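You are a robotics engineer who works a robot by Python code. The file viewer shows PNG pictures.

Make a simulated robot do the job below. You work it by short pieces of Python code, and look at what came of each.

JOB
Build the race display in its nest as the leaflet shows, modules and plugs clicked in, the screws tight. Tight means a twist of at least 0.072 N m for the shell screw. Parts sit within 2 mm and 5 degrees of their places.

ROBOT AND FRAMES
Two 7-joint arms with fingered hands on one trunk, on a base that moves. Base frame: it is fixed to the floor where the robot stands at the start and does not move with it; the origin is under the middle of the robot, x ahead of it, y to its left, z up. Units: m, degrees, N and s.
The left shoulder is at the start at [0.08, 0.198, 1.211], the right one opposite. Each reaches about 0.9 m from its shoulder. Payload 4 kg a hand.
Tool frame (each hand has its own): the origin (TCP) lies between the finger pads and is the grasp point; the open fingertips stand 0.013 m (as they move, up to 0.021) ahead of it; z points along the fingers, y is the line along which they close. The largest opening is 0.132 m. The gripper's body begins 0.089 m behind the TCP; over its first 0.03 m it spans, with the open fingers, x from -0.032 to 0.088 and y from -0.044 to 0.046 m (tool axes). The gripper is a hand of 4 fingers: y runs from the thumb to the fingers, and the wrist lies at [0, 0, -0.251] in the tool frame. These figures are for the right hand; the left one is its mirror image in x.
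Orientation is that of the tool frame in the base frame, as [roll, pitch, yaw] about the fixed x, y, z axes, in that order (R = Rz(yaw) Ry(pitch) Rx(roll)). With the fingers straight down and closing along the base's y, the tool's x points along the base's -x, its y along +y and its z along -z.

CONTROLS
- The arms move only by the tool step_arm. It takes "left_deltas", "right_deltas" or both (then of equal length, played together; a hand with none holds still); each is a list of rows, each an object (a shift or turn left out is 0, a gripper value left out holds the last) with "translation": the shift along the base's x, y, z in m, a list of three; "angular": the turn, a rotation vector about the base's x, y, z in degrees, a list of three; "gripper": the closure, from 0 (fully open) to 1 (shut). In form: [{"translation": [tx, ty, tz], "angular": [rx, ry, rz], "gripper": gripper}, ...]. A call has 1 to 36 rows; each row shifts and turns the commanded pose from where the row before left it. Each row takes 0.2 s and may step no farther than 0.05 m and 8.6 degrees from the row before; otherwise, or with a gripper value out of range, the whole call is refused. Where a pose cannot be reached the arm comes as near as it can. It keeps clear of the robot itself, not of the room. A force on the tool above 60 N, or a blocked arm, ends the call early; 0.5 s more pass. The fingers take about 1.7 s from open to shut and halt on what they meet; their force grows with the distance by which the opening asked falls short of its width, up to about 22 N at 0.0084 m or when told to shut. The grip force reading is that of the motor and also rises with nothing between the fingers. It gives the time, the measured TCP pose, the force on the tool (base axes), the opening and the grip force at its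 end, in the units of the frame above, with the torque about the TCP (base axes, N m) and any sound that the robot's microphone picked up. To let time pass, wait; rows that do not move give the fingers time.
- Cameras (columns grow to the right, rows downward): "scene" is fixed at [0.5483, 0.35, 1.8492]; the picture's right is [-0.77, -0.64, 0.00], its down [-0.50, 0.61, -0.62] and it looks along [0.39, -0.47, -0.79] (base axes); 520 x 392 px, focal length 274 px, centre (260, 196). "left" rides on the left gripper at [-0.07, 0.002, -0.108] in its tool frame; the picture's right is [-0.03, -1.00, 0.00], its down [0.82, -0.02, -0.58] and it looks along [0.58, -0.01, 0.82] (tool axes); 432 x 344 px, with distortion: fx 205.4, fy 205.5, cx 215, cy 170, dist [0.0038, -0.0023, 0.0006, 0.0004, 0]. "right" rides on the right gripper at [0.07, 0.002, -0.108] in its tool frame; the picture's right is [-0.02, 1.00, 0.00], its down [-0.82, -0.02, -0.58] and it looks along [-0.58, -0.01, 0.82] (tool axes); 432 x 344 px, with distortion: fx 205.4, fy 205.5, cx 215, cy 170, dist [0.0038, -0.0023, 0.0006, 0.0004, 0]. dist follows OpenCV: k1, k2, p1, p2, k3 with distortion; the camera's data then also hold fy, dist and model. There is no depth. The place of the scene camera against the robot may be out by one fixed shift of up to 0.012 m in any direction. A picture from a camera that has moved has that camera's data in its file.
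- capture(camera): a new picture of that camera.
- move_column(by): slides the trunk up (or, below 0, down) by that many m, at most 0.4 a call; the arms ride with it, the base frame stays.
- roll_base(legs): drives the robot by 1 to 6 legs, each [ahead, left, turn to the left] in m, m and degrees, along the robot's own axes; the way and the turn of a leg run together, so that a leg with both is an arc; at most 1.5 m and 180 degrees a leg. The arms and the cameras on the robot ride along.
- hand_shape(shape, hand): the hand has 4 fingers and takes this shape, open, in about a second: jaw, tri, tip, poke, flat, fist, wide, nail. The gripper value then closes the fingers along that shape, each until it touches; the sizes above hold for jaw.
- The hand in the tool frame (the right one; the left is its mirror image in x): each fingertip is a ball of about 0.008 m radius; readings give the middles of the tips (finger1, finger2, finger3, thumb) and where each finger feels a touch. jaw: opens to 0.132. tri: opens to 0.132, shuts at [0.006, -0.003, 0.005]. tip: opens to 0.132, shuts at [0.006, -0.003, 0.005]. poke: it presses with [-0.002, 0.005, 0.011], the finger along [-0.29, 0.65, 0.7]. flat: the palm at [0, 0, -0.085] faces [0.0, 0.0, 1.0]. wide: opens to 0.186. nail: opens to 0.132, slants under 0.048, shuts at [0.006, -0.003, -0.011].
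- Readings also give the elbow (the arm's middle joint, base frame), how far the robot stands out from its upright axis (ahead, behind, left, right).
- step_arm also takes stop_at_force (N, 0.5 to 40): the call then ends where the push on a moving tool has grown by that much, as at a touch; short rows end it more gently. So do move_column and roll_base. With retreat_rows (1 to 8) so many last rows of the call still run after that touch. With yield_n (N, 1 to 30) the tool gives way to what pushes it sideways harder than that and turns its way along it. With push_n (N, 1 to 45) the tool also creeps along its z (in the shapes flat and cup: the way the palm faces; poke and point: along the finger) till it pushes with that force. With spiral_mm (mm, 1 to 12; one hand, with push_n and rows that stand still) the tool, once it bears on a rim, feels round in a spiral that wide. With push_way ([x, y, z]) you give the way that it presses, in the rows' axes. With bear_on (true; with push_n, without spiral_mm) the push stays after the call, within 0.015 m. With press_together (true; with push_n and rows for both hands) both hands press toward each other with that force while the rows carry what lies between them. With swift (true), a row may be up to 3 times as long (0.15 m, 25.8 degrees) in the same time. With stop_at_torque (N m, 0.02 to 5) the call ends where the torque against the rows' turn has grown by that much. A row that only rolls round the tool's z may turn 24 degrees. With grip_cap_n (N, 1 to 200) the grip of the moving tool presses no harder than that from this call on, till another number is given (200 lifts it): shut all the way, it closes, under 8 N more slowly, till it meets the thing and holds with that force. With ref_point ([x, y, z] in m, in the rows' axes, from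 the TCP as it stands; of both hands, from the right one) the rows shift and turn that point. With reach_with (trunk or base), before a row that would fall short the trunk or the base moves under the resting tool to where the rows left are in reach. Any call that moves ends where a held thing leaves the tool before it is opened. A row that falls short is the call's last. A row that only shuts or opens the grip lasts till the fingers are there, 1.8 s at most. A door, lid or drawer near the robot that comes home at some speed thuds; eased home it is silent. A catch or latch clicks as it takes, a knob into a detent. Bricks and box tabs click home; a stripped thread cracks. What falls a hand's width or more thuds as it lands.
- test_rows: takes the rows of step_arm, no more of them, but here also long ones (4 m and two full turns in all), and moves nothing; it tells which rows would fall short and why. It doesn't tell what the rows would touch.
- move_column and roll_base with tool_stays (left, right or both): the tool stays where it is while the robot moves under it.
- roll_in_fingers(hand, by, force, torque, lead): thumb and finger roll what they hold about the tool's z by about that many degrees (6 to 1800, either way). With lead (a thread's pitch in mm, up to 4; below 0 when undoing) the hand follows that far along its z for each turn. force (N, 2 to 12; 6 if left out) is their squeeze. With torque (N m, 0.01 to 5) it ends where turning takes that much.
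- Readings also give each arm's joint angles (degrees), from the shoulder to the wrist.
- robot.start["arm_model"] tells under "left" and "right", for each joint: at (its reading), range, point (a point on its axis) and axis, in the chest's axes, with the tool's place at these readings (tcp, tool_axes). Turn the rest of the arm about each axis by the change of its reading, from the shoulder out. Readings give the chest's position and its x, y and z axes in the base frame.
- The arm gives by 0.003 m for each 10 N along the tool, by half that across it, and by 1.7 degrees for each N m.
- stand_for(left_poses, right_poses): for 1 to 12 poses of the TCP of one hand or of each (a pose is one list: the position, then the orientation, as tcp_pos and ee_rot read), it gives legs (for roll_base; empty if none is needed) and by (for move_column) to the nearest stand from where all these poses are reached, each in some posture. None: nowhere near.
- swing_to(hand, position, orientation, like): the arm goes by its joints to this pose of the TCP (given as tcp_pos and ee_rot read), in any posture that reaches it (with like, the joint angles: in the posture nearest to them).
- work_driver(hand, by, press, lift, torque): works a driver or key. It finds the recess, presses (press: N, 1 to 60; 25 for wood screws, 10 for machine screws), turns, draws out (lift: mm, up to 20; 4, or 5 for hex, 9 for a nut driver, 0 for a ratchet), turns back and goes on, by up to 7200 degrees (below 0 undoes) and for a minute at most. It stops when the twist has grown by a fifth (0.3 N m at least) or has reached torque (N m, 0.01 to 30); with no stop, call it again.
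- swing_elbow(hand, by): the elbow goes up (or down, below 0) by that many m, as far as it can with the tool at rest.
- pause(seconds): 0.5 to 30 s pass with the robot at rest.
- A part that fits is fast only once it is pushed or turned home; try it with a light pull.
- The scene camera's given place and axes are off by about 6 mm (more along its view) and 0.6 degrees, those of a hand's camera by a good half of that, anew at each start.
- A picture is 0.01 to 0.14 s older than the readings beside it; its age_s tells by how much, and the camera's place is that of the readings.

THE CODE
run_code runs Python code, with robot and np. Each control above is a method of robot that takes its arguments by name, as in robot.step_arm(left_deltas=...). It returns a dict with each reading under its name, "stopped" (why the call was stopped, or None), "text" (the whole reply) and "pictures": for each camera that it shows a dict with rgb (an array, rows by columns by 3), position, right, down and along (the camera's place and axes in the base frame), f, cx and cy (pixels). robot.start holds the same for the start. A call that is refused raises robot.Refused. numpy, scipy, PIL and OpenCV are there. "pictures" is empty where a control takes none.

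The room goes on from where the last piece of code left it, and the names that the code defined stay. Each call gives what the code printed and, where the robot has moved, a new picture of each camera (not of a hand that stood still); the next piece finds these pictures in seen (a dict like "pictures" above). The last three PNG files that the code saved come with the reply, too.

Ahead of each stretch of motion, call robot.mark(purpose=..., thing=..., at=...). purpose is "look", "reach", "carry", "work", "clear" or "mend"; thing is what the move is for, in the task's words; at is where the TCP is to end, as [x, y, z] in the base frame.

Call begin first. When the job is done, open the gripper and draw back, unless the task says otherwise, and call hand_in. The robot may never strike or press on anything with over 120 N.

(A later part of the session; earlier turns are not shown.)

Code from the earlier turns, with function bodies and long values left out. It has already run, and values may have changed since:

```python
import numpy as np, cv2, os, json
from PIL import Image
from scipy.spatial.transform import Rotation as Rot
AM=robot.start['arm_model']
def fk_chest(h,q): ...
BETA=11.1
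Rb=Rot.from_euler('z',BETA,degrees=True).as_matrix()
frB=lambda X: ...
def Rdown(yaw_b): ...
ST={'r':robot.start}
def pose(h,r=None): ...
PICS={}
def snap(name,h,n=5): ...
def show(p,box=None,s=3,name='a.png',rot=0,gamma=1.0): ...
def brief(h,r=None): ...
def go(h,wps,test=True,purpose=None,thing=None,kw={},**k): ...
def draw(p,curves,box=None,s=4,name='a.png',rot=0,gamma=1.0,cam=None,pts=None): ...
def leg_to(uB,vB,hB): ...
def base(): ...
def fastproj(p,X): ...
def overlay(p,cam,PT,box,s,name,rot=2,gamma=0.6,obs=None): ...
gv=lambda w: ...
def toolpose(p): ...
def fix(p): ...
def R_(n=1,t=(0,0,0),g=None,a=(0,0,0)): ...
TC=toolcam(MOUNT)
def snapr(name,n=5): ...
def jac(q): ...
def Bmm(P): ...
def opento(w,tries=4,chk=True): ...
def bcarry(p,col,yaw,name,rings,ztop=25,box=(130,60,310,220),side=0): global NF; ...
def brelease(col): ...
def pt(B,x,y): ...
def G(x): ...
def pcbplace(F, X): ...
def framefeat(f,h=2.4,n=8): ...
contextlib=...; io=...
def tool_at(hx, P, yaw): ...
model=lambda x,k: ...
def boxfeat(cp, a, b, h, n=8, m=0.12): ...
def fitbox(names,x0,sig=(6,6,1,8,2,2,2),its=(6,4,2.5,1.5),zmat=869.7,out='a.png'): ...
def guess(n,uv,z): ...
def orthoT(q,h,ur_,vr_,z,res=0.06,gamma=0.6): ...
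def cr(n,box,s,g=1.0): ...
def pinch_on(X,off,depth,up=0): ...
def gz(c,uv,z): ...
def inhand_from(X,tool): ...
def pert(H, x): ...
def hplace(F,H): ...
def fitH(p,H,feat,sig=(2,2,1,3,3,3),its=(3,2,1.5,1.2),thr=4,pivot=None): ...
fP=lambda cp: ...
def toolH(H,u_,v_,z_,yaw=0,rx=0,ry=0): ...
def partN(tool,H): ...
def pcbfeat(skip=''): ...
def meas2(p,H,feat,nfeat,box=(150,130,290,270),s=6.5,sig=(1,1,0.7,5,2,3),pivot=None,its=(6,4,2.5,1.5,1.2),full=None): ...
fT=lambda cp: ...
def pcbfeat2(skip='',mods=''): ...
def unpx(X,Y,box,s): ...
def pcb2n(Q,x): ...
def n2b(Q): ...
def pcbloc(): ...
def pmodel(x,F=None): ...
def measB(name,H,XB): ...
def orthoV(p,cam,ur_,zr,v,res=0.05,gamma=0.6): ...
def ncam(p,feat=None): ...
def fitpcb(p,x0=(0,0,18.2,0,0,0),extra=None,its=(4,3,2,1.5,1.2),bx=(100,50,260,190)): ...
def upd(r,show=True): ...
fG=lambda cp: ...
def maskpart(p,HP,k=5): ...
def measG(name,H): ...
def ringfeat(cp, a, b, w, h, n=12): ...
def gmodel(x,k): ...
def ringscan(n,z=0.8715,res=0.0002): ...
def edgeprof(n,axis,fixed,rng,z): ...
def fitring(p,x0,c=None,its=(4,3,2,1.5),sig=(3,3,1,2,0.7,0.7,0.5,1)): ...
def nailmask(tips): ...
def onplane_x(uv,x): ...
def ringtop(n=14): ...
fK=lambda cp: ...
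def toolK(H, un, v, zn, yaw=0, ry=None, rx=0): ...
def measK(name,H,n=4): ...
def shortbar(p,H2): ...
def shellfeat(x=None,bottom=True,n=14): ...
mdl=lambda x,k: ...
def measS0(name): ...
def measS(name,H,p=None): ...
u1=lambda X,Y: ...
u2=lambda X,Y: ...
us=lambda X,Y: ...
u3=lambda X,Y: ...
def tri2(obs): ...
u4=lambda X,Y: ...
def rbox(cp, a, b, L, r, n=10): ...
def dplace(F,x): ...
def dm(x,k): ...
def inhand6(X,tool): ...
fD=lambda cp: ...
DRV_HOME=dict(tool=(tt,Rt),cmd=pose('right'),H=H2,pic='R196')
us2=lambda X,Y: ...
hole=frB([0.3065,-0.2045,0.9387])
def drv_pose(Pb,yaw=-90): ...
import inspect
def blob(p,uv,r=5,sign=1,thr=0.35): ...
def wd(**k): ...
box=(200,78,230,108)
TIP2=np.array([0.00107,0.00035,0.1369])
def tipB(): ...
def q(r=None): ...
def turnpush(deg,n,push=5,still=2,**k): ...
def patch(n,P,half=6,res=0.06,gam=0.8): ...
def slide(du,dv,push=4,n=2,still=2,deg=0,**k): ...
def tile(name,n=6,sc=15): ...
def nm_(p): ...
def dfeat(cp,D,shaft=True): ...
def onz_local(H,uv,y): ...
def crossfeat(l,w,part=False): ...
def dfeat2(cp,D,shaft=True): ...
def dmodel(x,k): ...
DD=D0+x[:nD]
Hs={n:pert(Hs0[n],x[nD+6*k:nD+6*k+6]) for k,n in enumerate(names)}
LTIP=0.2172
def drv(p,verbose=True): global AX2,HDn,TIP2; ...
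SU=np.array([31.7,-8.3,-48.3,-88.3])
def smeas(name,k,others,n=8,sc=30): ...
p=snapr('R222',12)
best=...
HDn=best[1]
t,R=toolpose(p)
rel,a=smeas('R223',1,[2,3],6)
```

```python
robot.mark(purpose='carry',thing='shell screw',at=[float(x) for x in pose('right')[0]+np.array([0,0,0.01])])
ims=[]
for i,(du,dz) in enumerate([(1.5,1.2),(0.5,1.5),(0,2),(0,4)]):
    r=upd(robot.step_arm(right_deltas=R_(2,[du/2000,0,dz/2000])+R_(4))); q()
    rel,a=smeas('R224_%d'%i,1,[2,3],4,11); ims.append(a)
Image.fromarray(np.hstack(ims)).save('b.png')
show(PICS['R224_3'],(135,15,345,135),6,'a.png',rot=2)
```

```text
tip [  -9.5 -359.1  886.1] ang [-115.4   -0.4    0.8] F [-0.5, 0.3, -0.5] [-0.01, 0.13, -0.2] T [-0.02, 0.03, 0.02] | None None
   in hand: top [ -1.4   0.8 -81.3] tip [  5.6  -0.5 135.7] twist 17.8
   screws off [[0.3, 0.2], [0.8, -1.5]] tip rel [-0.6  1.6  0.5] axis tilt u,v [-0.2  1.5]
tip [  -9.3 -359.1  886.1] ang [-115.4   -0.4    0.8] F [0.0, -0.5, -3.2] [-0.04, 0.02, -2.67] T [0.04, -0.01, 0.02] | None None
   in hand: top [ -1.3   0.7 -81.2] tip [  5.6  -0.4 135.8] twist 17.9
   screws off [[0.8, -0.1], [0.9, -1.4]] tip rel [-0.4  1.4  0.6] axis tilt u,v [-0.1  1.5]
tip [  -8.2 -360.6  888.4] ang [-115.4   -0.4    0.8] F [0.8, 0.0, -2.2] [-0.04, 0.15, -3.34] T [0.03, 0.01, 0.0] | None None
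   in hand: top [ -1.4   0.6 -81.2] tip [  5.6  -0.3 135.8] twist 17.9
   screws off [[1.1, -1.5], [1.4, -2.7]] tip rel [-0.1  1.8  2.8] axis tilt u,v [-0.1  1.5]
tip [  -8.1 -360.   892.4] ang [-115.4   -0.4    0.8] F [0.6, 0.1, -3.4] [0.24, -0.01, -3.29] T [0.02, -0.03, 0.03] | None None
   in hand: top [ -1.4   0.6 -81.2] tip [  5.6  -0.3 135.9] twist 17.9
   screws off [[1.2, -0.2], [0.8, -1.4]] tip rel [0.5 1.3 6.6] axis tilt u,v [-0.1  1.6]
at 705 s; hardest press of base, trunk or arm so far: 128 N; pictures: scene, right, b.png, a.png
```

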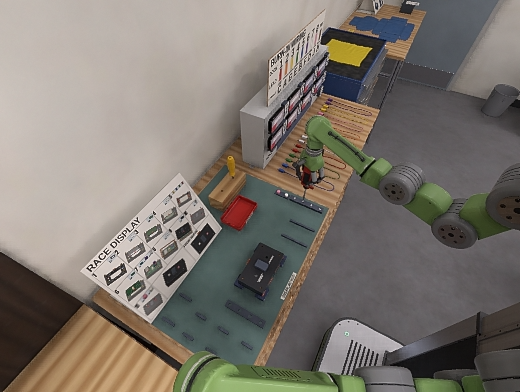

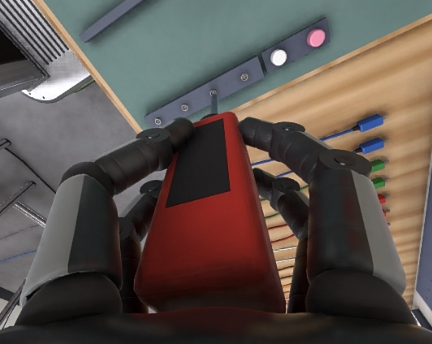

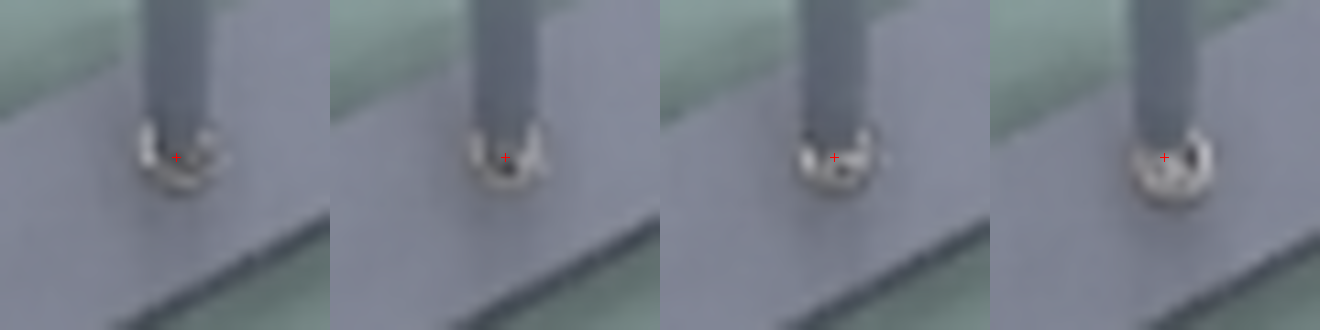

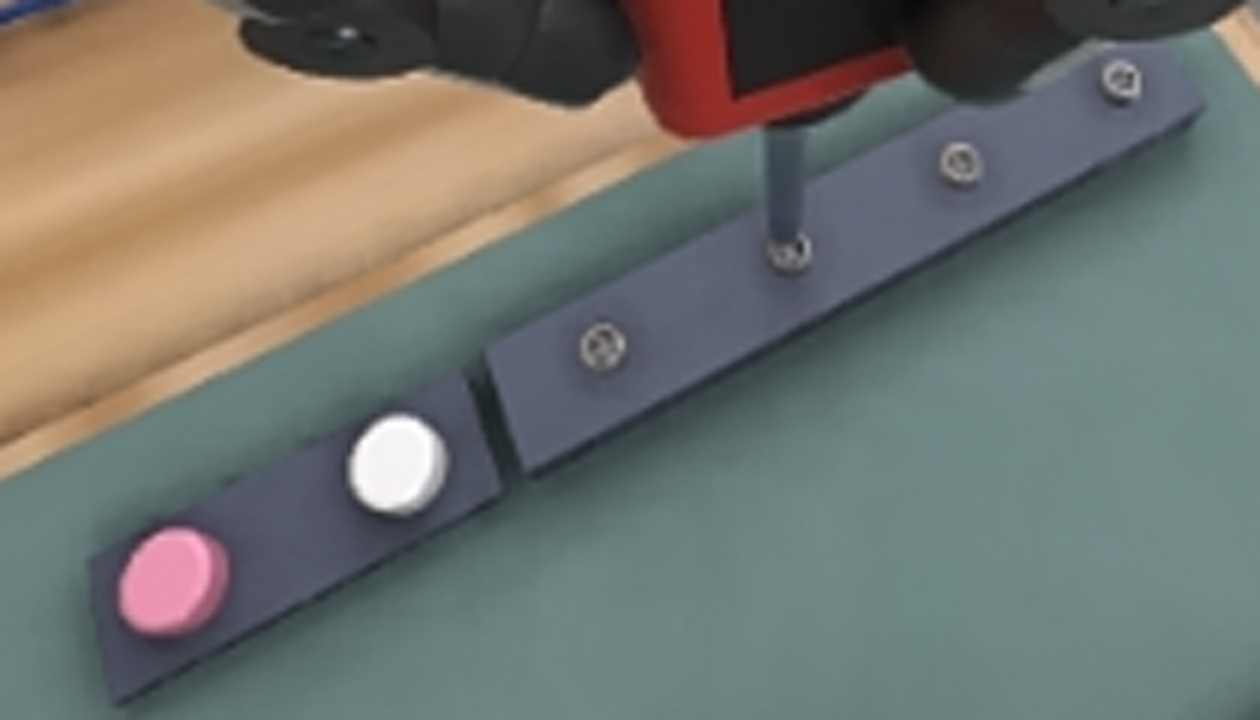

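```python
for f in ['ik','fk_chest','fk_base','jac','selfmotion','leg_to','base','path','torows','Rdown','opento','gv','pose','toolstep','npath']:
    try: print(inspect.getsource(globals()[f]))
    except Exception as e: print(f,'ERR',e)
print(Bmm(DRV_HOME[0]) if isinstance(DRV_HOME,tuple) else DRV_HOME); print(hole)
print(base())
```

```text
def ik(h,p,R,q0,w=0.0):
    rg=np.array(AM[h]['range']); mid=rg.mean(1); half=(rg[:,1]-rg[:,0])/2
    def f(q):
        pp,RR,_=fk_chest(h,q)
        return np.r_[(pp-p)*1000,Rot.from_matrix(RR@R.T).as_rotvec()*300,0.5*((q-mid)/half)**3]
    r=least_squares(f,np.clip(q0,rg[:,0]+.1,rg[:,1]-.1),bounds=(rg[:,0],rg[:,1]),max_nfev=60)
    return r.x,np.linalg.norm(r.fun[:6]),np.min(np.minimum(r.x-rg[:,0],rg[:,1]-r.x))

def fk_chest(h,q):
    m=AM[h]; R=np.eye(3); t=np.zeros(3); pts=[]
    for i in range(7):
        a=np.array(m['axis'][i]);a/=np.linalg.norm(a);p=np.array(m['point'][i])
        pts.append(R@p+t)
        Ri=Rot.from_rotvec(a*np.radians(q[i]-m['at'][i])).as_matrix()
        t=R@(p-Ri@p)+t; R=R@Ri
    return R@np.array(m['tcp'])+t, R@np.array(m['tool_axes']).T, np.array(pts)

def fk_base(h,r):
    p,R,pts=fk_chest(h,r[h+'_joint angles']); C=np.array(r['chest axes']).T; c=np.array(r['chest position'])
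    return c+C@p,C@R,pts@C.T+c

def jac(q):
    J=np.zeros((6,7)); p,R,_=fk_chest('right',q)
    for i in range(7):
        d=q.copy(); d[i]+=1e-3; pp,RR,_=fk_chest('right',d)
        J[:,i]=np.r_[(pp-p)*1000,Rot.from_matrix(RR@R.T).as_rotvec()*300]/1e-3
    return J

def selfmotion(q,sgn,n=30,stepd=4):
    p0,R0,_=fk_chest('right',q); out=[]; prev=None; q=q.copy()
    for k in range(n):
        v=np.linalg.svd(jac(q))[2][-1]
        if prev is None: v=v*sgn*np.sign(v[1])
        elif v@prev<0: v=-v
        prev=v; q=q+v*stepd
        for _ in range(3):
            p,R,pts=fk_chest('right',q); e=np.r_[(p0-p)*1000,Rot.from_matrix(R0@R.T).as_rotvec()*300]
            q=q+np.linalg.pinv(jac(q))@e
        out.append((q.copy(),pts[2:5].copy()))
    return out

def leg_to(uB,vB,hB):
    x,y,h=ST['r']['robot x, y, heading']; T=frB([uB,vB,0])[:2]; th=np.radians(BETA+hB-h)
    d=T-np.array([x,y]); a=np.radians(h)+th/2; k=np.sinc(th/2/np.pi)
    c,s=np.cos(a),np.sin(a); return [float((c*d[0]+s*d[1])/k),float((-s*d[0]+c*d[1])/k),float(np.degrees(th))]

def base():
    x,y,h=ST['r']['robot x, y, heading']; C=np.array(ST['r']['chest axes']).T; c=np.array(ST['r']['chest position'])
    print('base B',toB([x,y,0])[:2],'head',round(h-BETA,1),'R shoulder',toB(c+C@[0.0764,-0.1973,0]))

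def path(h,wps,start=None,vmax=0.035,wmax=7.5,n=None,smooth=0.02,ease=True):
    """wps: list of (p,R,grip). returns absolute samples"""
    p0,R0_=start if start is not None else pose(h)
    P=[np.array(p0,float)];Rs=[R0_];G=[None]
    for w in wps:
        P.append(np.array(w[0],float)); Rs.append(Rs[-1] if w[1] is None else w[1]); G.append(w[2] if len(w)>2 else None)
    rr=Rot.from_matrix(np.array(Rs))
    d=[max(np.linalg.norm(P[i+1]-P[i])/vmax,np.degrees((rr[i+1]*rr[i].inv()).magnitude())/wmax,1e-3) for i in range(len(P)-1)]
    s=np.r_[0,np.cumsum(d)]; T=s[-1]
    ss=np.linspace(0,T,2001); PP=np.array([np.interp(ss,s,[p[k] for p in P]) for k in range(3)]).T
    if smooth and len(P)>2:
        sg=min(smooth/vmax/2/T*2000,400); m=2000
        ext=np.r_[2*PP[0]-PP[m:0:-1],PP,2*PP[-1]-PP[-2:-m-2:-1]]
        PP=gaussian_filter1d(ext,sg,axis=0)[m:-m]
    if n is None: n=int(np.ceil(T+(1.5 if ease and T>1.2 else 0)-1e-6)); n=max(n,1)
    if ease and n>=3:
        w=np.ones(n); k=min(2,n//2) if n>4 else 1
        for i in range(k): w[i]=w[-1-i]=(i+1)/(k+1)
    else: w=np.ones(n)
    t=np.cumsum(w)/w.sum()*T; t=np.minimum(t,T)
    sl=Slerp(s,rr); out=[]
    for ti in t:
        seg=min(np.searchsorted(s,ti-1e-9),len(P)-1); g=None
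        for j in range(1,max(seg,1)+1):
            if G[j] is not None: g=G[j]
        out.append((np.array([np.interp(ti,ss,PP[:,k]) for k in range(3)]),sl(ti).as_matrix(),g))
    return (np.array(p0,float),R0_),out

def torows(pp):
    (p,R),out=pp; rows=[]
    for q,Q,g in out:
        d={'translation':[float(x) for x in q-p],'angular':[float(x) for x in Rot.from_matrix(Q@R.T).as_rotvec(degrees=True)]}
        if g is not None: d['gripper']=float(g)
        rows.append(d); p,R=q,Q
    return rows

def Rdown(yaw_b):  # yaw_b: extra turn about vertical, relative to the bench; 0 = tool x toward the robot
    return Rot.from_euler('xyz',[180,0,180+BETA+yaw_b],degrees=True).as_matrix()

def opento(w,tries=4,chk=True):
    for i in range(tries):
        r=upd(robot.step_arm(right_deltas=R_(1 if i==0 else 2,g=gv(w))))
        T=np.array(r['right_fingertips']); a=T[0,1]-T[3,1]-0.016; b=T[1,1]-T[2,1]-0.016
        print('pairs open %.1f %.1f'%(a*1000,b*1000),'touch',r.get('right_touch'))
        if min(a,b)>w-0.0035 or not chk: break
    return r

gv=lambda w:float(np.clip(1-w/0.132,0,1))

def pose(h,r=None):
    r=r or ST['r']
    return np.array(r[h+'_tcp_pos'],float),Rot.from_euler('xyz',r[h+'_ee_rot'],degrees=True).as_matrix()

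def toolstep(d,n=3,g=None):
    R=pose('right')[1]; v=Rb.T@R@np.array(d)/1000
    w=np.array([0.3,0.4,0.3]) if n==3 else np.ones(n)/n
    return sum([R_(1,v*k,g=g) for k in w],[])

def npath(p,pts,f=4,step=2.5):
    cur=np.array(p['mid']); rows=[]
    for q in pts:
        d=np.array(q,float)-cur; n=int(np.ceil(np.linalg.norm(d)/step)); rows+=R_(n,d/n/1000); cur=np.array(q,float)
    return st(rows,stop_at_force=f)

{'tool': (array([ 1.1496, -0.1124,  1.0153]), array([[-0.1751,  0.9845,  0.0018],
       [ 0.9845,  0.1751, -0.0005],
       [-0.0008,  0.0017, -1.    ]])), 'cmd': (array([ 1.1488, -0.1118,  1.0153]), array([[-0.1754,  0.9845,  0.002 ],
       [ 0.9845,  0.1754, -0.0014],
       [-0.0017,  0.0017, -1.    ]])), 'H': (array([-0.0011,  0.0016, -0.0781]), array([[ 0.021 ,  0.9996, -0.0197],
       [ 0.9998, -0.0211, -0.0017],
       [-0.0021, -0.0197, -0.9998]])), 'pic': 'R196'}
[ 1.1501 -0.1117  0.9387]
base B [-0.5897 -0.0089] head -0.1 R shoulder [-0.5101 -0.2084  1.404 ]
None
at 705 s; hardest press of base, trunk or arm so far: 128 N; pictures: none, as the robot has not moved
```

```python
def chest_at(uB,vB,head,z):
    c=frB([uB,vB,z]); h=np.radians(BETA+head); C=np.array([[np.cos(h),-np.sin(h),0],[np.sin(h),np.cos(h),0],[0,0,1]])
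    return c+C@[0.0053,0,0],C
rg_=np.array(AM['right']['range']); print(rg_.tolist())
def track(stand,poses,q0,n=8):
    c,C=chest_at(*stand); q_=np.array(q0,float); out=[]
    for P,R in poses:
        pt=C.T@(P-c); Rt=C.T@R; p0,R0,_=fk_chest('right',q_); rv=Rot.from_matrix(Rt@R0.T).as_rotvec()
        for f in list(np.linspace(0,1,n+1)[1:])+[1,1,1]:
            pp=p0+(pt-p0)*f; RR=Rot.from_rotvec(rv*f).as_matrix()@R0
            for _ in range(2):
                p_,R__,_p=fk_chest('right',q_); e=np.r_[(pp-p_)*1000,Rot.from_matrix(RR@R__.T).as_rotvec()*300]
                J=jac(q_); q_=q_+J.T@np.linalg.solve(J@J.T+0.05*np.eye(6),e); q_=np.clip(q_,rg_[:,0],rg_[:,1])
        p_,R__,pts=fk_chest('right',q_)
        out.append(q_.copy()); print('  ',Bmm(P).round(0),'err %.1f'%(np.linalg.norm(pt-p_)*1000),'q',q_.round(0),'rule %.3f'%(0.167*np.sin(np.radians(-q_[1]))*np.sin(np.radians(q_[0]))),'dist %.3f'%np.linalg.norm(pts[5]-pts[1]))
    return out
B3=lambda u,v,z:frB(np.array([u,v,z])/1000.)
qn=ST['r']['right_joint angles']
SCR=[(B3(u,-360,900),Rdown(-90)) for u in SU]; HOL=[(B3(3+a*36.5,5+b*70.5,935),Rdown(-90)) for a,b in((1,1),(-1,-1),(-1,1),(1,-1))]
seq=[x for pr in zip(SCR,HOL) for x in pr]
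for stand in [(-0.545,-0.03,0,1.404),(-0.52,-0.07,0,1.404),(-0.55,-0.05,0,1.36)]:
    print(stand); track(stand,seq,qn)
print('D'); o=track((-0.435,-0.075,15,1.404),[(B3(306,-205,1110),Rdown(-108)),(B3(306,-205,1015),Rdown(-108)),(B3(306,-205,1015),Rdown(-135)),(B3(306,-205,1015),Rdown(-45))],qn)
track((-0.435,-0.075,15,1.404),[(B3(3+a*36.5,5+b*70.5,1060),Rdown(-90)) for a,b in((1,1),(-1,-1),(-1,1),(1,-1))],o[0]);
```

```text
[[-107.0, 107.0], [-66.0, 124.0], [-26.0, 95.0], [2.0, 147.0], [-164.0, 164.0], [-164.0, 164.0], [-172.0, 172.0]]
(-0.545, -0.03, 0, 1.404)
   [  32. -360.  900.] err 0.0 q [  15.   15.   47.   27.   34. -107.   19.] rule -0.011 dist 0.572
   [ 40.  76. 935.] err 0.0 q [-31.  45.  25.  11.  30. -98.  61.] rule 0.061 dist 0.626
   [  -8. -360.  900.] err 0.0 q [  16.    1.   61.   28.   35. -109.   19.] rule -0.001 dist 0.537
   [-34. -66. 935.] err 0.0 q [ -21.   -6.   73.   25.   37. -114.   58.] rule -0.006 dist 0.508
   [ -48. -360.  900.] err 0.0 q [  18.  -11.   69.   33.   36. -111.   18.] rule 0.010 dist 0.504
   [-33.  75. 935.] err 0.0 q [ -35.   17.   56.   14.   34. -107.   69.] rule 0.029 dist 0.569
   [ -88. -360.  900.] err 0.0 q [  20.  -23.   77.   37.   36. -111.   17.] rule 0.022 dist 0.472
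   [ 39. -65. 935.] err 0.0 q [ -18.   18.   55.   14.   34. -107.   52.] rule 0.016 dist 0.571
(-0.52, -0.07, 0, 1.404)
   [  32. -360.  900.] err 0.0 q [  11.    3.   57.   30.   36. -110.   25.] rule -0.002 dist 0.542
   [ 40.  76. 935.] err 0.0 q [-36.  46.  25.  10.  30. -98.  65.] rule 0.070 dist 0.627
   [  -8. -360.  900.] err 0.0 q [  12.  -10.   70.   30.   35. -110.   23.] rule 0.006 dist 0.508
   [-34. -66. 935.] err 0.0 q [ -27.   -8.   77.   23.   37. -112.   63.] rule -0.011 dist 0.502
   [ -48. -360.  900.] err 0.0 q [  13.  -22.   77.   35.   36. -111.   22.] rule 0.015 dist 0.474
   [-33.  75. 935.] err 0.0 q [ -40.   19.   56.   11.   33. -105.   73.] rule 0.036 dist 0.574
   [ -88. -360.  900.] err 0.0 q [  15.  -35.   86.   39.   35. -109.   20.] rule 0.025 dist 0.442
   [ 39. -65. 935.] err 0.0 q [ -23.   15.   61.   12.   34. -106.   56.] rule 0.017 dist 0.563
(-0.55, -0.05, 0, 1.36)
   [  32. -360.  900.] err 0.0 q [  13.   12.   55.   26.   38. -115.   26.] rule -0.008 dist 0.554
   [ 40.  76. 935.] err 0.0 q [ -32.   50.   26.   10.   32. -103.   65.] rule 0.069 dist 0.626
   [  -8. -360.  900.] err 0.0 q [  14.   -1.   69.   26.   38. -116.   25.] rule 0.001 dist 0.518
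   [-34. -66. 935.] err 0.0 q [ -23.   -3.   79.   20.   40. -119.   63.] rule -0.003 dist 0.502
   [ -48. -360.  900.] err 0.0 q [  15.  -14.   78.   31.   40. -118.   25.] rule 0.010 dist 0.483
   [-33.  75. 935.] err 0.0 q [ -37.   22.   59.   10.   36. -111.   73.] rule 0.038 dist 0.569
   [ -88. -360.  900.] err 0.0 q [  17.  -27.   87.   35.   39. -117.   23.] rule 0.021 dist 0.448
   [ 39. -65. 935.] err 0.0 q [ -20.   22.   60.   10.   36. -112.   56.] rule 0.021 dist 0.567
D
   [ 306. -205. 1110.] err 0.0 q [  11.   56.   36.    6.   42. -122.   64.] rule -0.027 dist 0.614
   [ 306. -205. 1015.] err 0.0 q [  11.   54.   23.   12.   35. -109.   57.] rule -0.026 dist 0.628
   [ 306. -205. 1015.] err 0.0 q [  11.   55.   25.    8.   34. -107.   82.] rule -0.027 dist 0.628
   [ 306. -205. 1015.] err 0.0 q [  11.   53.   18.   22.   38. -114.   -4.] rule -0.026 dist 0.628
   [  40.   76. 1060.] err 0.0 q [ -28.   -0.   95.    7.   45. -127.   88.] rule -0.000 dist 0.479
   [ -34.  -66. 1060.] err 11.9 q [ -18.  -45.   95.   65.   68. -157.  102.] rule -0.037 dist 0.342
   [ -33.   75. 1060.] err 0.0 q [ -35.  -16.   86.   43.   62. -151.  112.] rule -0.025 dist 0.430
   [  39.  -65. 1060.] err 0.0 q [ -12.  -24.   88.   52.   68. -157.   95.] rule -0.015 dist 0.399
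at 705 s; hardest press of base, trunk or arm so far: 128 N; pictures: none, as the robot has not moved
```

```python
XB_=-0.0016; drv(PICS['R224_3'])
def dpose(Pb,yaw):
    ax=(TIP2-HDn[0]); ax=ax/np.linalg.norm(ax)
    R0=Rdown(yaw); a=R0@ax; R=Rot.align_vectors([[0,0,-1.]],[a])[0].as_matrix()@R0
    return np.array(Pb)-R@TIP2,R
def prepose(P,R,uB,vB,hB):
    x,y,h=ST['r']['robot x, y, heading']; T=frB([uB,vB,0]); T[2]=0
    Q=Rot.from_euler('z',h-(BETA+hB),degrees=True).as_matrix()
    return np.array([x,y,0])+Q@(P-T),Q@R
def roll(uB,vB,hB,**k):
    r=upd(robot.roll_base(legs=[leg_to(uB,vB,hB)],**k)); base(); brief('right'); return r
P,R=dpose(B3(307.8,-203.9,968),-107)
Pp,Rp=prepose(P,R,-0.435,-0.075,15); print(Bmm(Pp))
t,R0_=pose('right')
robot.mark(purpose='mend',thing='driver',at=[float(x) for x in P])
go('right',[(t+[0,0,0.035],R0_),(Pp,Rp)])
roll(-0.435,-0.075,15)
p=snapr('R225',8); drv(p); t,R=toolpose(p); print('tip',Bmm(t+R@TIP2))
draw(p,[fastproj(TC,TIP2[None])],(175,50,255,130),11,'a.png',2,0.7);
```

```text
in hand: top [ -1.4   0.6 -81.2] tip [  4.5  -0.3 135.9] twist 17.9
[  93.2457 -327.4219 1103.9805]
right B [ 0.0942 -0.3255  1.1036] yaw,tx,ty [-121.9   -1.2    0.9] F [0.3, 0.4, -3.3] T [0.01, -0.04, -0.02] open 0.0321 grip 21.8 q [10.5, 57.1, 34.6, 5.7, 40.0, -121.0, 62.6]
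  > right_touch: [[0.0175, 0.0161, 0.0026], [-0.0152, 0.0235, 0.0051], [-0.0171, -0.0174, 0.0044], [0.0153, -0.0175, 0.0028]]
  > right joints allow a turn about the tool's z of: [110.0, -240.0]
  > hardest press of base, trunk or arm so far: 128 N
  > stops so far: 3
base B [-0.438  -0.0752] head 14.7 R shoulder [-0.3029 -0.2447  1.403 ]
right B [ 0.3098 -0.2061  1.1036] yaw,tx,ty [-107.1   -1.5    0.2] F [-0.2, 0.3, -3.8] T [-0.01, 0.01, 0.01] open 0.0321 grip 21.9 q [10.5, 56.3, 35.5, 5.9, 40.0, -120.9, 62.5]
   in hand: top [ -1.5   0.6 -81. ] tip [  4.6  -0.4 136.1] twist 18.8
tip [ 311.7278 -205.4035  967.0135]
at 709 s; hardest press of base, trunk or arm so far: 128 N; pictures: scene, right, left, a.png
```

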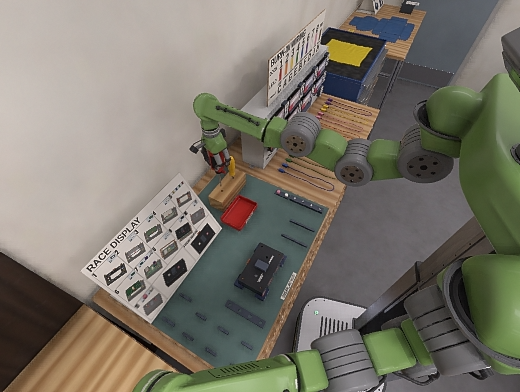

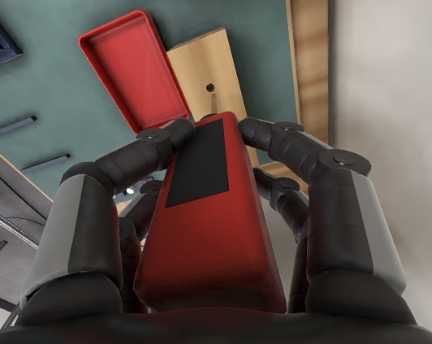

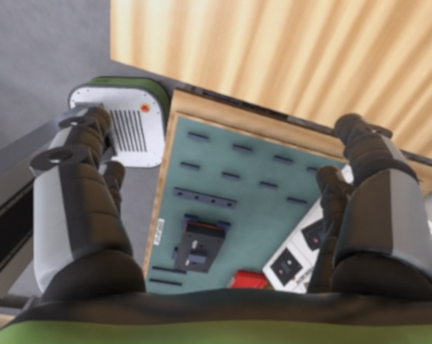

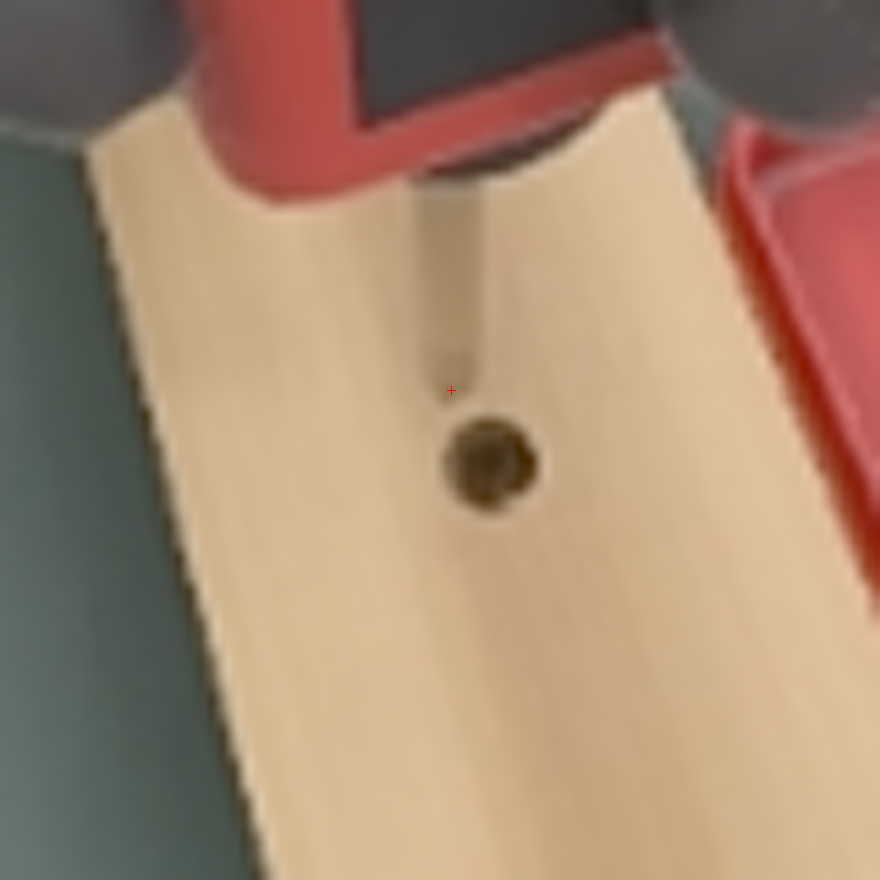

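```python
bxD=(175,50,255,130)
hB=guess('R225',unpx(491,464,bxD,11),0.9387); tp_=Bmm(t+R@TIP2); d=hB-tp_; print(hB,d)
robot.mark(purpose='mend',thing='driver',at=[float(x) for x in frB(hB/1000)+np.array([0,0,0.076])])
r=upd(robot.step_arm(right_deltas=R_(1,[d[0]*0.6e-3,d[1]*0.6e-3,-0.006])+R_(1,[d[0]*0.4e-3,d[1]*0.4e-3,-0.008])+R_(1,[0,0,-0.006]))); q()
p=snapr('R226',6); drv(p); t,R=toolpose(p); print('tip',Bmm(t+R@TIP2))
def dark(p,uv,r=7):
    a=p['rgbf'].astype(float).sum(2); x0,y0=int(round(uv[0])),int(round(uv[1])); w=a[y0-r:y0+r+1,x0-r:x0+r+1]
    m=np.clip((np.percentile(w,75)-w)/(np.percentile(w,75)-w.min()),0,1); m[m<0.4]=0; m=np.minimum(m,0.7)
    yy,xx=np.mgrid[y0-r:y0+r+1,x0-r:x0+r+1]; return np.array([(m*xx).sum(),(m*yy).sum()])/m.sum()
uv=dark(p,fastproj(fix(p),frB(hB/1000)[None])[0]); print(guess('R226',uv,0.9387))
draw(p,[fastproj(TC,TIP2[None]),uv[None]],bxD,11,'a.png',2,0.7);
```

```text
[ 307.4274 -204.0048  938.7   ] [ -4.3003   1.3987 -28.3135]
tip [ 304.4 -205.8  947.8] ang [-107.1   -1.5    0.2] F [-0.2, 0.1, -3.6] None T [0.0, 0.01, -0.02] | None None
   in hand: top [ -1.6   0.6 -81. ] tip [  4.7  -0.4 136.1] twist 18.9
tip [ 305.4931 -205.0985  947.5731]
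[ 307.1716 -205.0614  938.7   ]
at 710 s; hardest press of base, trunk or arm so far: 128 N; pictures: scene, right, a.png
```

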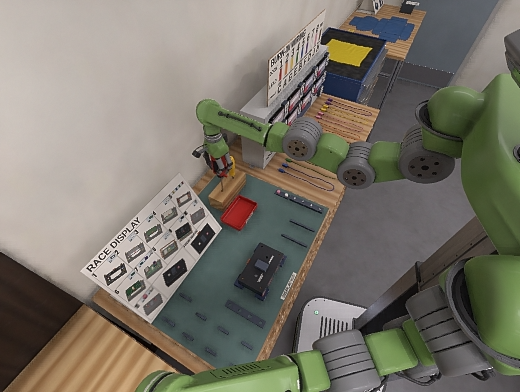

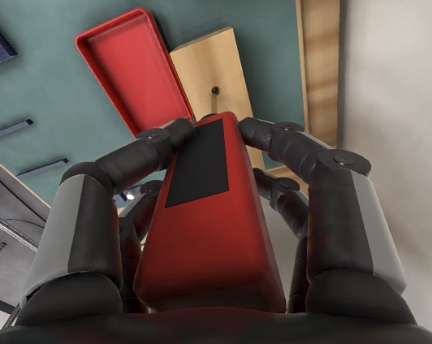

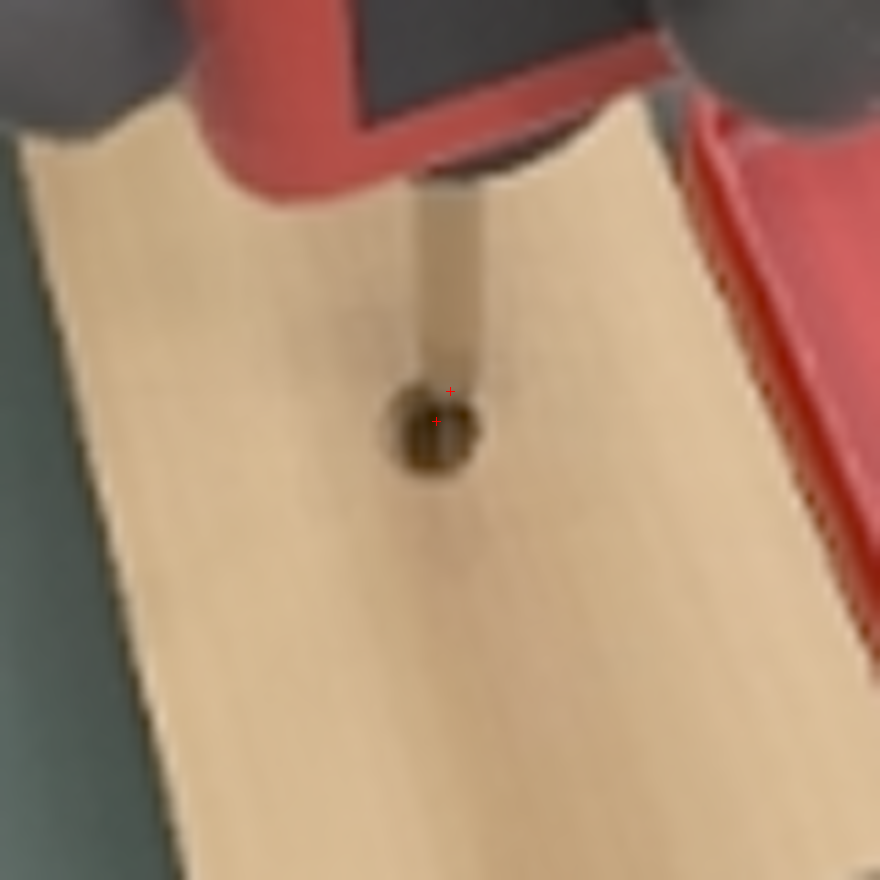

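```python
rows=R_(1,[0.0016,0.0004,-0.002])+R_(1,[0.0006,0.0001,-0.003])+R_(2,[0,0,-0.005])+R_(10,[0,0,-0.005])+R_(8,[0,0,-0.0015])
r=upd(robot.step_arm(right_deltas=rows,stop_at_force=3.0)); q(); brief('right')
r=upd(robot.pause(seconds=0.5)); q()
p=snapr('R227',6); drv(p); t,R=toolpose(p); print('tip',Bmm(t+R@TIP2),'top',Bmm(t+R@HDn[0]))
```

```text
STOPPED: stopped in row 20 (right hand): the force on the tool changed by as much as was asked; the commanded pose now lies on the row's line, as far along as the tool got
tip [ 309.  -202.9  877.5] ang [-107.1   -1.5    0.2] F [0.7, -0.3, -1.1] None T [0.0, -0.01, -0.01] | stopped in row 20 (right hand): the force on the tool changed by as much as was asked; the commanded pose now lies on the row's line, as far along as the tool got None
right B [ 0.3083 -0.2039  1.0137] yaw,tx,ty [-107.1   -1.5    0.2] F [0.7, -0.3, -1.1] T [0.0, -0.01, -0.01] open 0.0317 grip 21.9 q [10.2, 53.1, 21.8, 17.3, 35.5, -112.9, 58.5]
tip [ 308.6 -202.9  877.5] ang [-107.1   -1.5    0.2] F [0.4, 0.3, -1.9] [0.2, 0.13, -1.49] T [-0.01, -0.01, 0.02] | None None
   in hand: top [ -1.5   0.1 -81.3] tip [  5.2   0.  135.7] twist 19.9
tip [ 309.978  -203.4771  879.4236] top [ 308.4523 -204.0191 1096.5622]
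at 715 s; hardest press of base, trunk or arm so far: 128 N; pictures: scene, right
```

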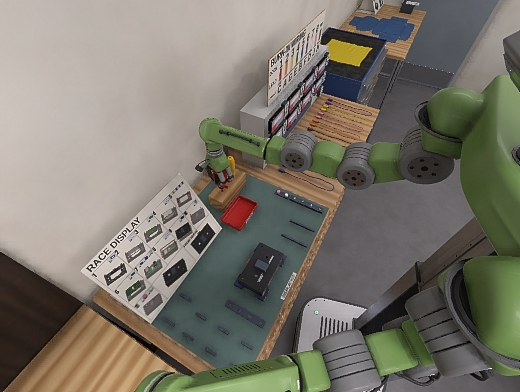

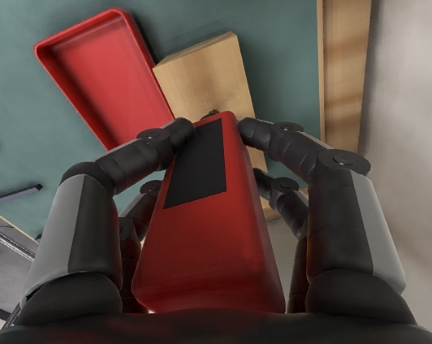

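```python
DRV_PARK=dict(tool=toolpose(PICS['R227']),H=HDn)
t,R=pose('right')
robot.mark(purpose='clear',thing='driver',at=[float(x) for x in t+np.array([0,0,0.115])])
r=opento(0.075)
p=snapr('R228',4)
for stand in [(-0.60,-0.03,0,1.404),(-0.59,-0.05,0,1.404),(-0.58,-0.06,0,1.404)]:
    print(stand); track(stand,[SCR[3],HOL[1],SCR[2],HOL[2],SCR[1],HOL[3],SCR[0],HOL[0]],[10.5,57.1,34.6,5.7,40.0,-121.0,62.6])
```

```text
pairs open 76.6 76.1 touch None
(-0.6, -0.03, 0, 1.404)
   [ -88. -360.  900.] err 0.0 q [  17.   -6.   65.   33.   36. -111.   19.] rule 0.005 dist 0.516
   [-34. -66. 935.] err 0.0 q [ -18.   12.   59.   19.   36. -110.   54.] rule 0.011 dist 0.556
   [ -48. -360.  900.] err 0.0 q [  16.    6.   56.   27.   35. -108.   19.] rule -0.005 dist 0.550
   [-33.  75. 935.] err 0.0 q [ -32.   37.   36.   11.   31. -101.   63.] rule 0.053 dist 0.612
   [  -8. -360.  900.] err 0.0 q [  15.   20.   46.   20.   32. -103.   18.] rule -0.014 dist 0.585
   [ 39. -65. 935.] err 0.0 q [-16.  42.  30.  10.  30. -99.  46.] rule 0.031 dist 0.620
   [  32. -360.  900.] err 0.0 q [ 14.  37.  29.  14.  29. -97.  16.] rule -0.024 dist 0.620
   [ 40.  76. 935.] err 22.9 q [-29.  77. -16.  12.  24. -86.  53.] rule 0.078 dist 0.645
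(-0.59, -0.05, 0, 1.404)
   [ -88. -360.  900.] err 0.0 q [  15.  -11.   69.   34.   36. -112.   21.] rule 0.008 dist 0.503
   [-34. -66. 935.] err 0.0 q [ -21.   11.   61.   19.   36. -110.   56.] rule 0.011 dist 0.553
   [ -48. -360.  900.] err 0.0 q [  14.    1.   61.   28.   35. -109.   21.] rule -0.001 dist 0.537
   [-33.  75. 935.] err 0.0 q [ -34.   38.   35.    9.   31. -100.   65.] rule 0.058 dist 0.614
   [  -8. -360.  900.] err 0.0 q [  13.   14.   52.   20.   33. -104.   20.] rule -0.009 dist 0.572
   [ 39. -65. 935.] err 0.0 q [-18.  40.  33.   9.  30. -99.  49.] rule 0.034 dist 0.617
   [  32. -360.  900.] err 0.0 q [ 12.  30.  37.  15.  30. -99.  18.] rule -0.017 dist 0.607
   [ 40.  76. 935.] err 22.4 q [-31.  73. -13.  17.  26. -90.  56.] rule 0.081 dist 0.647
(-0.58, -0.06, 0, 1.404)
   [ -88. -360.  900.] err 0.0 q [  14.  -15.   71.   35.   36. -112.   22.] rule 0.011 dist 0.493
   [-34. -66. 935.] err 0.0 q [ -22.    9.   63.   18.   36. -110.   58.] rule 0.010 dist 0.548
   [ -48. -360.  900.] err 0.0 q [  13.   -3.   64.   29.   35. -109.   22.] rule 0.002 dist 0.526
   [-33.  75. 935.] err 0.0 q [ -36.   37.   37.    9.   31. -100.   66.] rule 0.059 dist 0.612
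   [  -8. -360.  900.] err 0.0 q [  12.   10.   56.   21.   33. -105.   21.] rule -0.006 dist 0.561
   [ 39. -65. 935.] err 0.0 q [ -20.   37.   37.    9.   31. -100.   50.] rule 0.034 dist 0.611
   [  32. -360.  900.] err 0.0 q [  11.   25.   42.   15.   31. -100.   20.] rule -0.014 dist 0.596
   [ 40.  76. 935.] err 26.5 q [ -32.   56.   -3.   36.   33. -105.   64.] rule 0.073 dist 0.635
at 716 s; hardest press of base, trunk or arm so far: 128 N; pictures: scene, right
```

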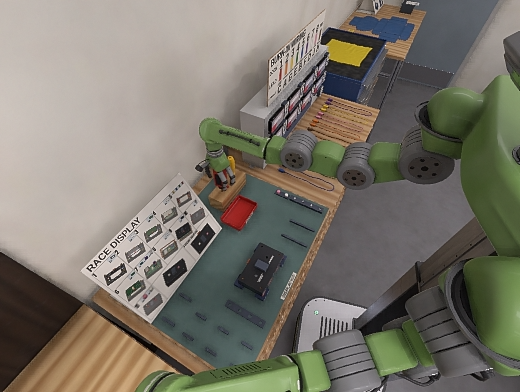

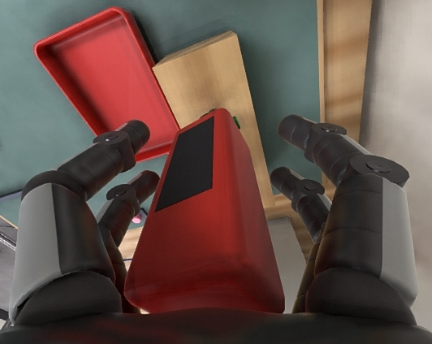

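```python
t,R=pose('right')
go('right',[(t+[0,0,0.06],R),(t+[0,0,0.118],R)])
p=snapr('R229',5); show(p,None,2,'a.png',rot=2)
robot.mark(purpose='reach',thing='shell screw',at=[float(x) for x in B3(-88,-360,900)])
roll(-0.595,-0.03,0)
r=upd(robot.hand_shape(shape='nail',hand='right')); brief('right'); print(r['right_fingertips'])
p=snapr('R230',5); show(p,None,3,'b.png',rot=2)
```

```text
right B [ 0.3061 -0.2043  1.1316] yaw,tx,ty [-107.1   -1.5    0.2] F [-0.1, 0.4, 0.1] T [-0.02, -0.01, -0.03] open 0.0761 grip 0.1 q [10.3, 56.5, 37.0, 7.9, 43.4, -126.6, 66.0]
  > right joints allow a turn about the tool's z of: [100.0, -250.0]
  > hardest press of base, trunk or arm so far: 128 N
  > stops so far: 3
base B [-0.592  -0.0306] head 0.3 R shoulder [-0.5163 -0.2276  1.4074]
right B [ 0.088  -0.3447  1.1318] yaw,tx,ty [-121.7   -1.6    0.5] F [0.3, -0.7, -0.3] T [0.0, -0.01, -0.02] open 0.0761 grip 0.0 q [10.3, 57.2, 36.0, 7.9, 43.2, -126.4, 65.9]
right B [ 0.092  -0.3445  1.1324] yaw,tx,ty [-121.8   -1.4    0.5] F [0.7, -0.3, 0.6] T [-0.01, 0.01, -0.01] open 0.1267 grip 0.0 q [10.3, 57.2, 36.1, 7.9, 43.2, -126.4, 65.9]
[[0.0179, 0.0732, 0.0049], [-0.0179, 0.0729, 0.0059], [-0.0179, -0.0737, 0.0052], [0.0178, -0.0739, 0.0063]]
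at 720 s; hardest press of base, trunk or arm so far: 128 N; pictures: scene, right, left, a.png, b.png
```

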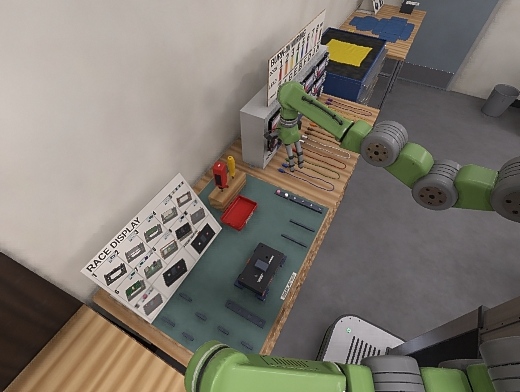

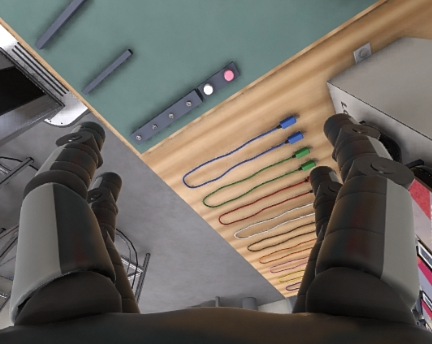

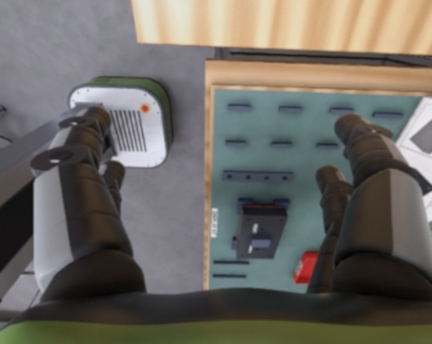

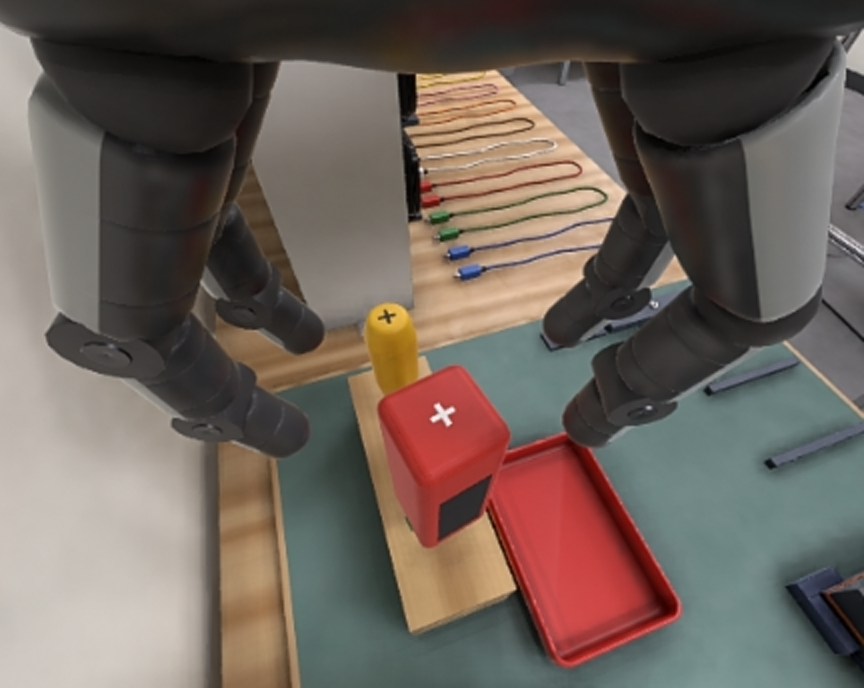

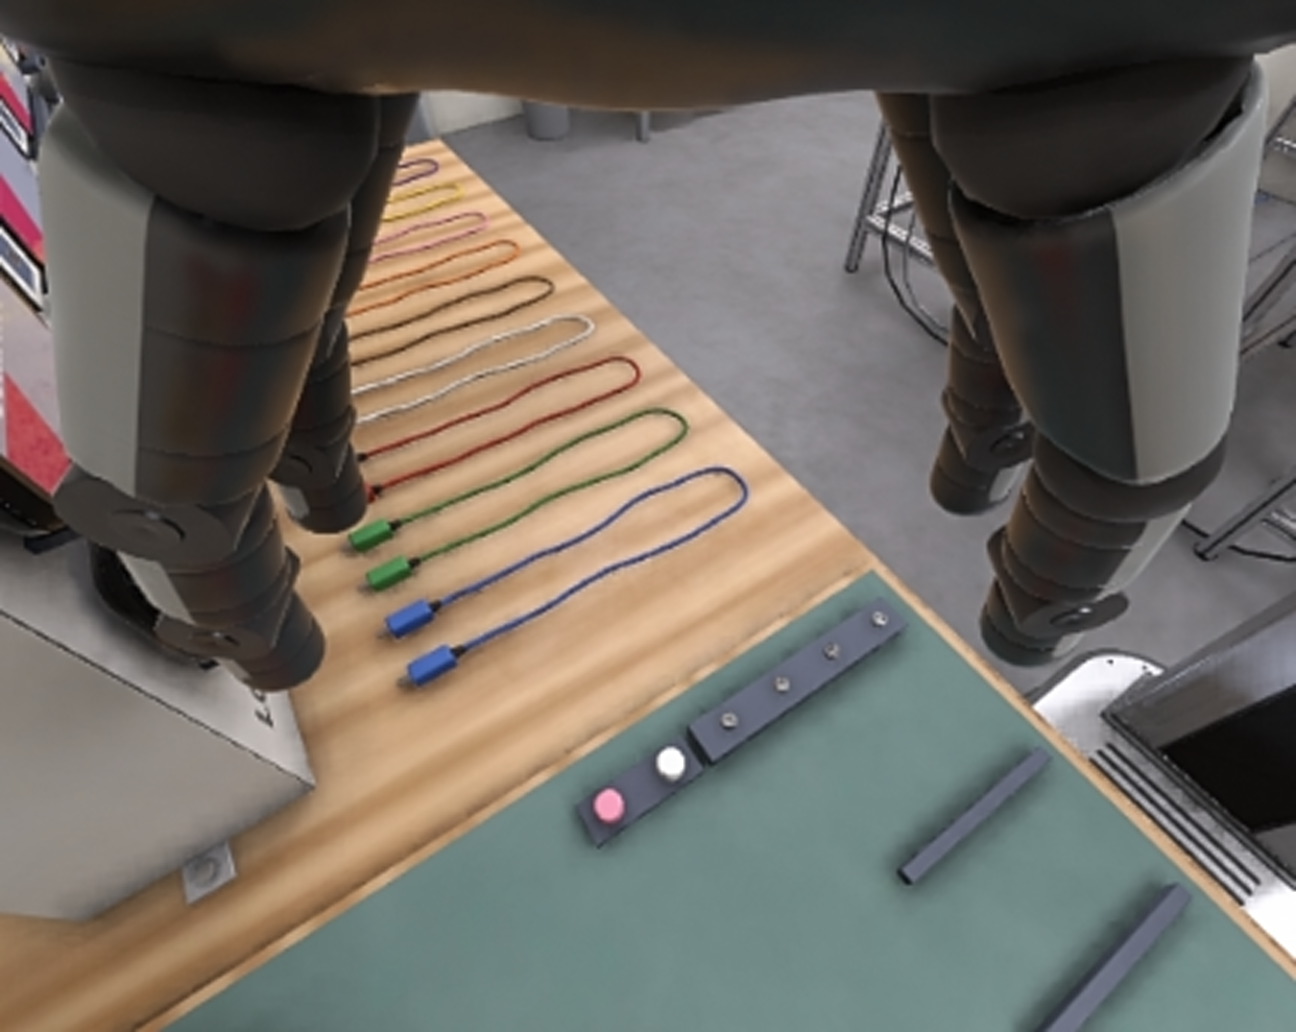

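```python
P=B3(-85,-366,925)
go('right',[(B3(-20,-360,1010),Rdown(-100),gv(0.02)),(P+[0,0,0.02],Rdown(-90),gv(0.02)),(P,Rdown(-90),gv(0.02))],purpose='reach',thing='shell screw')
r=ST['r']; print(r['right_fingertips'],r['right_opening'])
p=snapr('R231',8); draw(p,[fastproj(TC,np.array(t_)[None]) for t_ in p['tips']],None,3,'a.png',2,0.7);
S=snap('S231','scene',8); show(S,(280,150,350,225),12,'b.png',gamma=0.7)
```

```text
right B [-0.0864 -0.3669  0.9238] yaw,tx,ty [-89.9   0.1  -0.2] F [0.3, -0.8, -0.1] T [-0.02, -0.02, 0.01] open 0.0214 grip 0.1 q [18.0, -8.3, 65.8, 38.6, 39.9, -117.9, 21.7]
  > right joints allow a turn about the tool's z of: [150.0, -200.0]
  > hardest press of base, trunk or arm so far: 128 N
  > stops so far: 3
[[0.018, 0.017, -0.0113], [-0.0181, 0.0169, -0.0113], [-0.0184, -0.0173, -0.0113], [0.0173, -0.0197, -0.0105]] 0.0214
at 723 s; hardest press of base, trunk or arm so far: 128 N; pictures: scene, right, a.png, b.png
```

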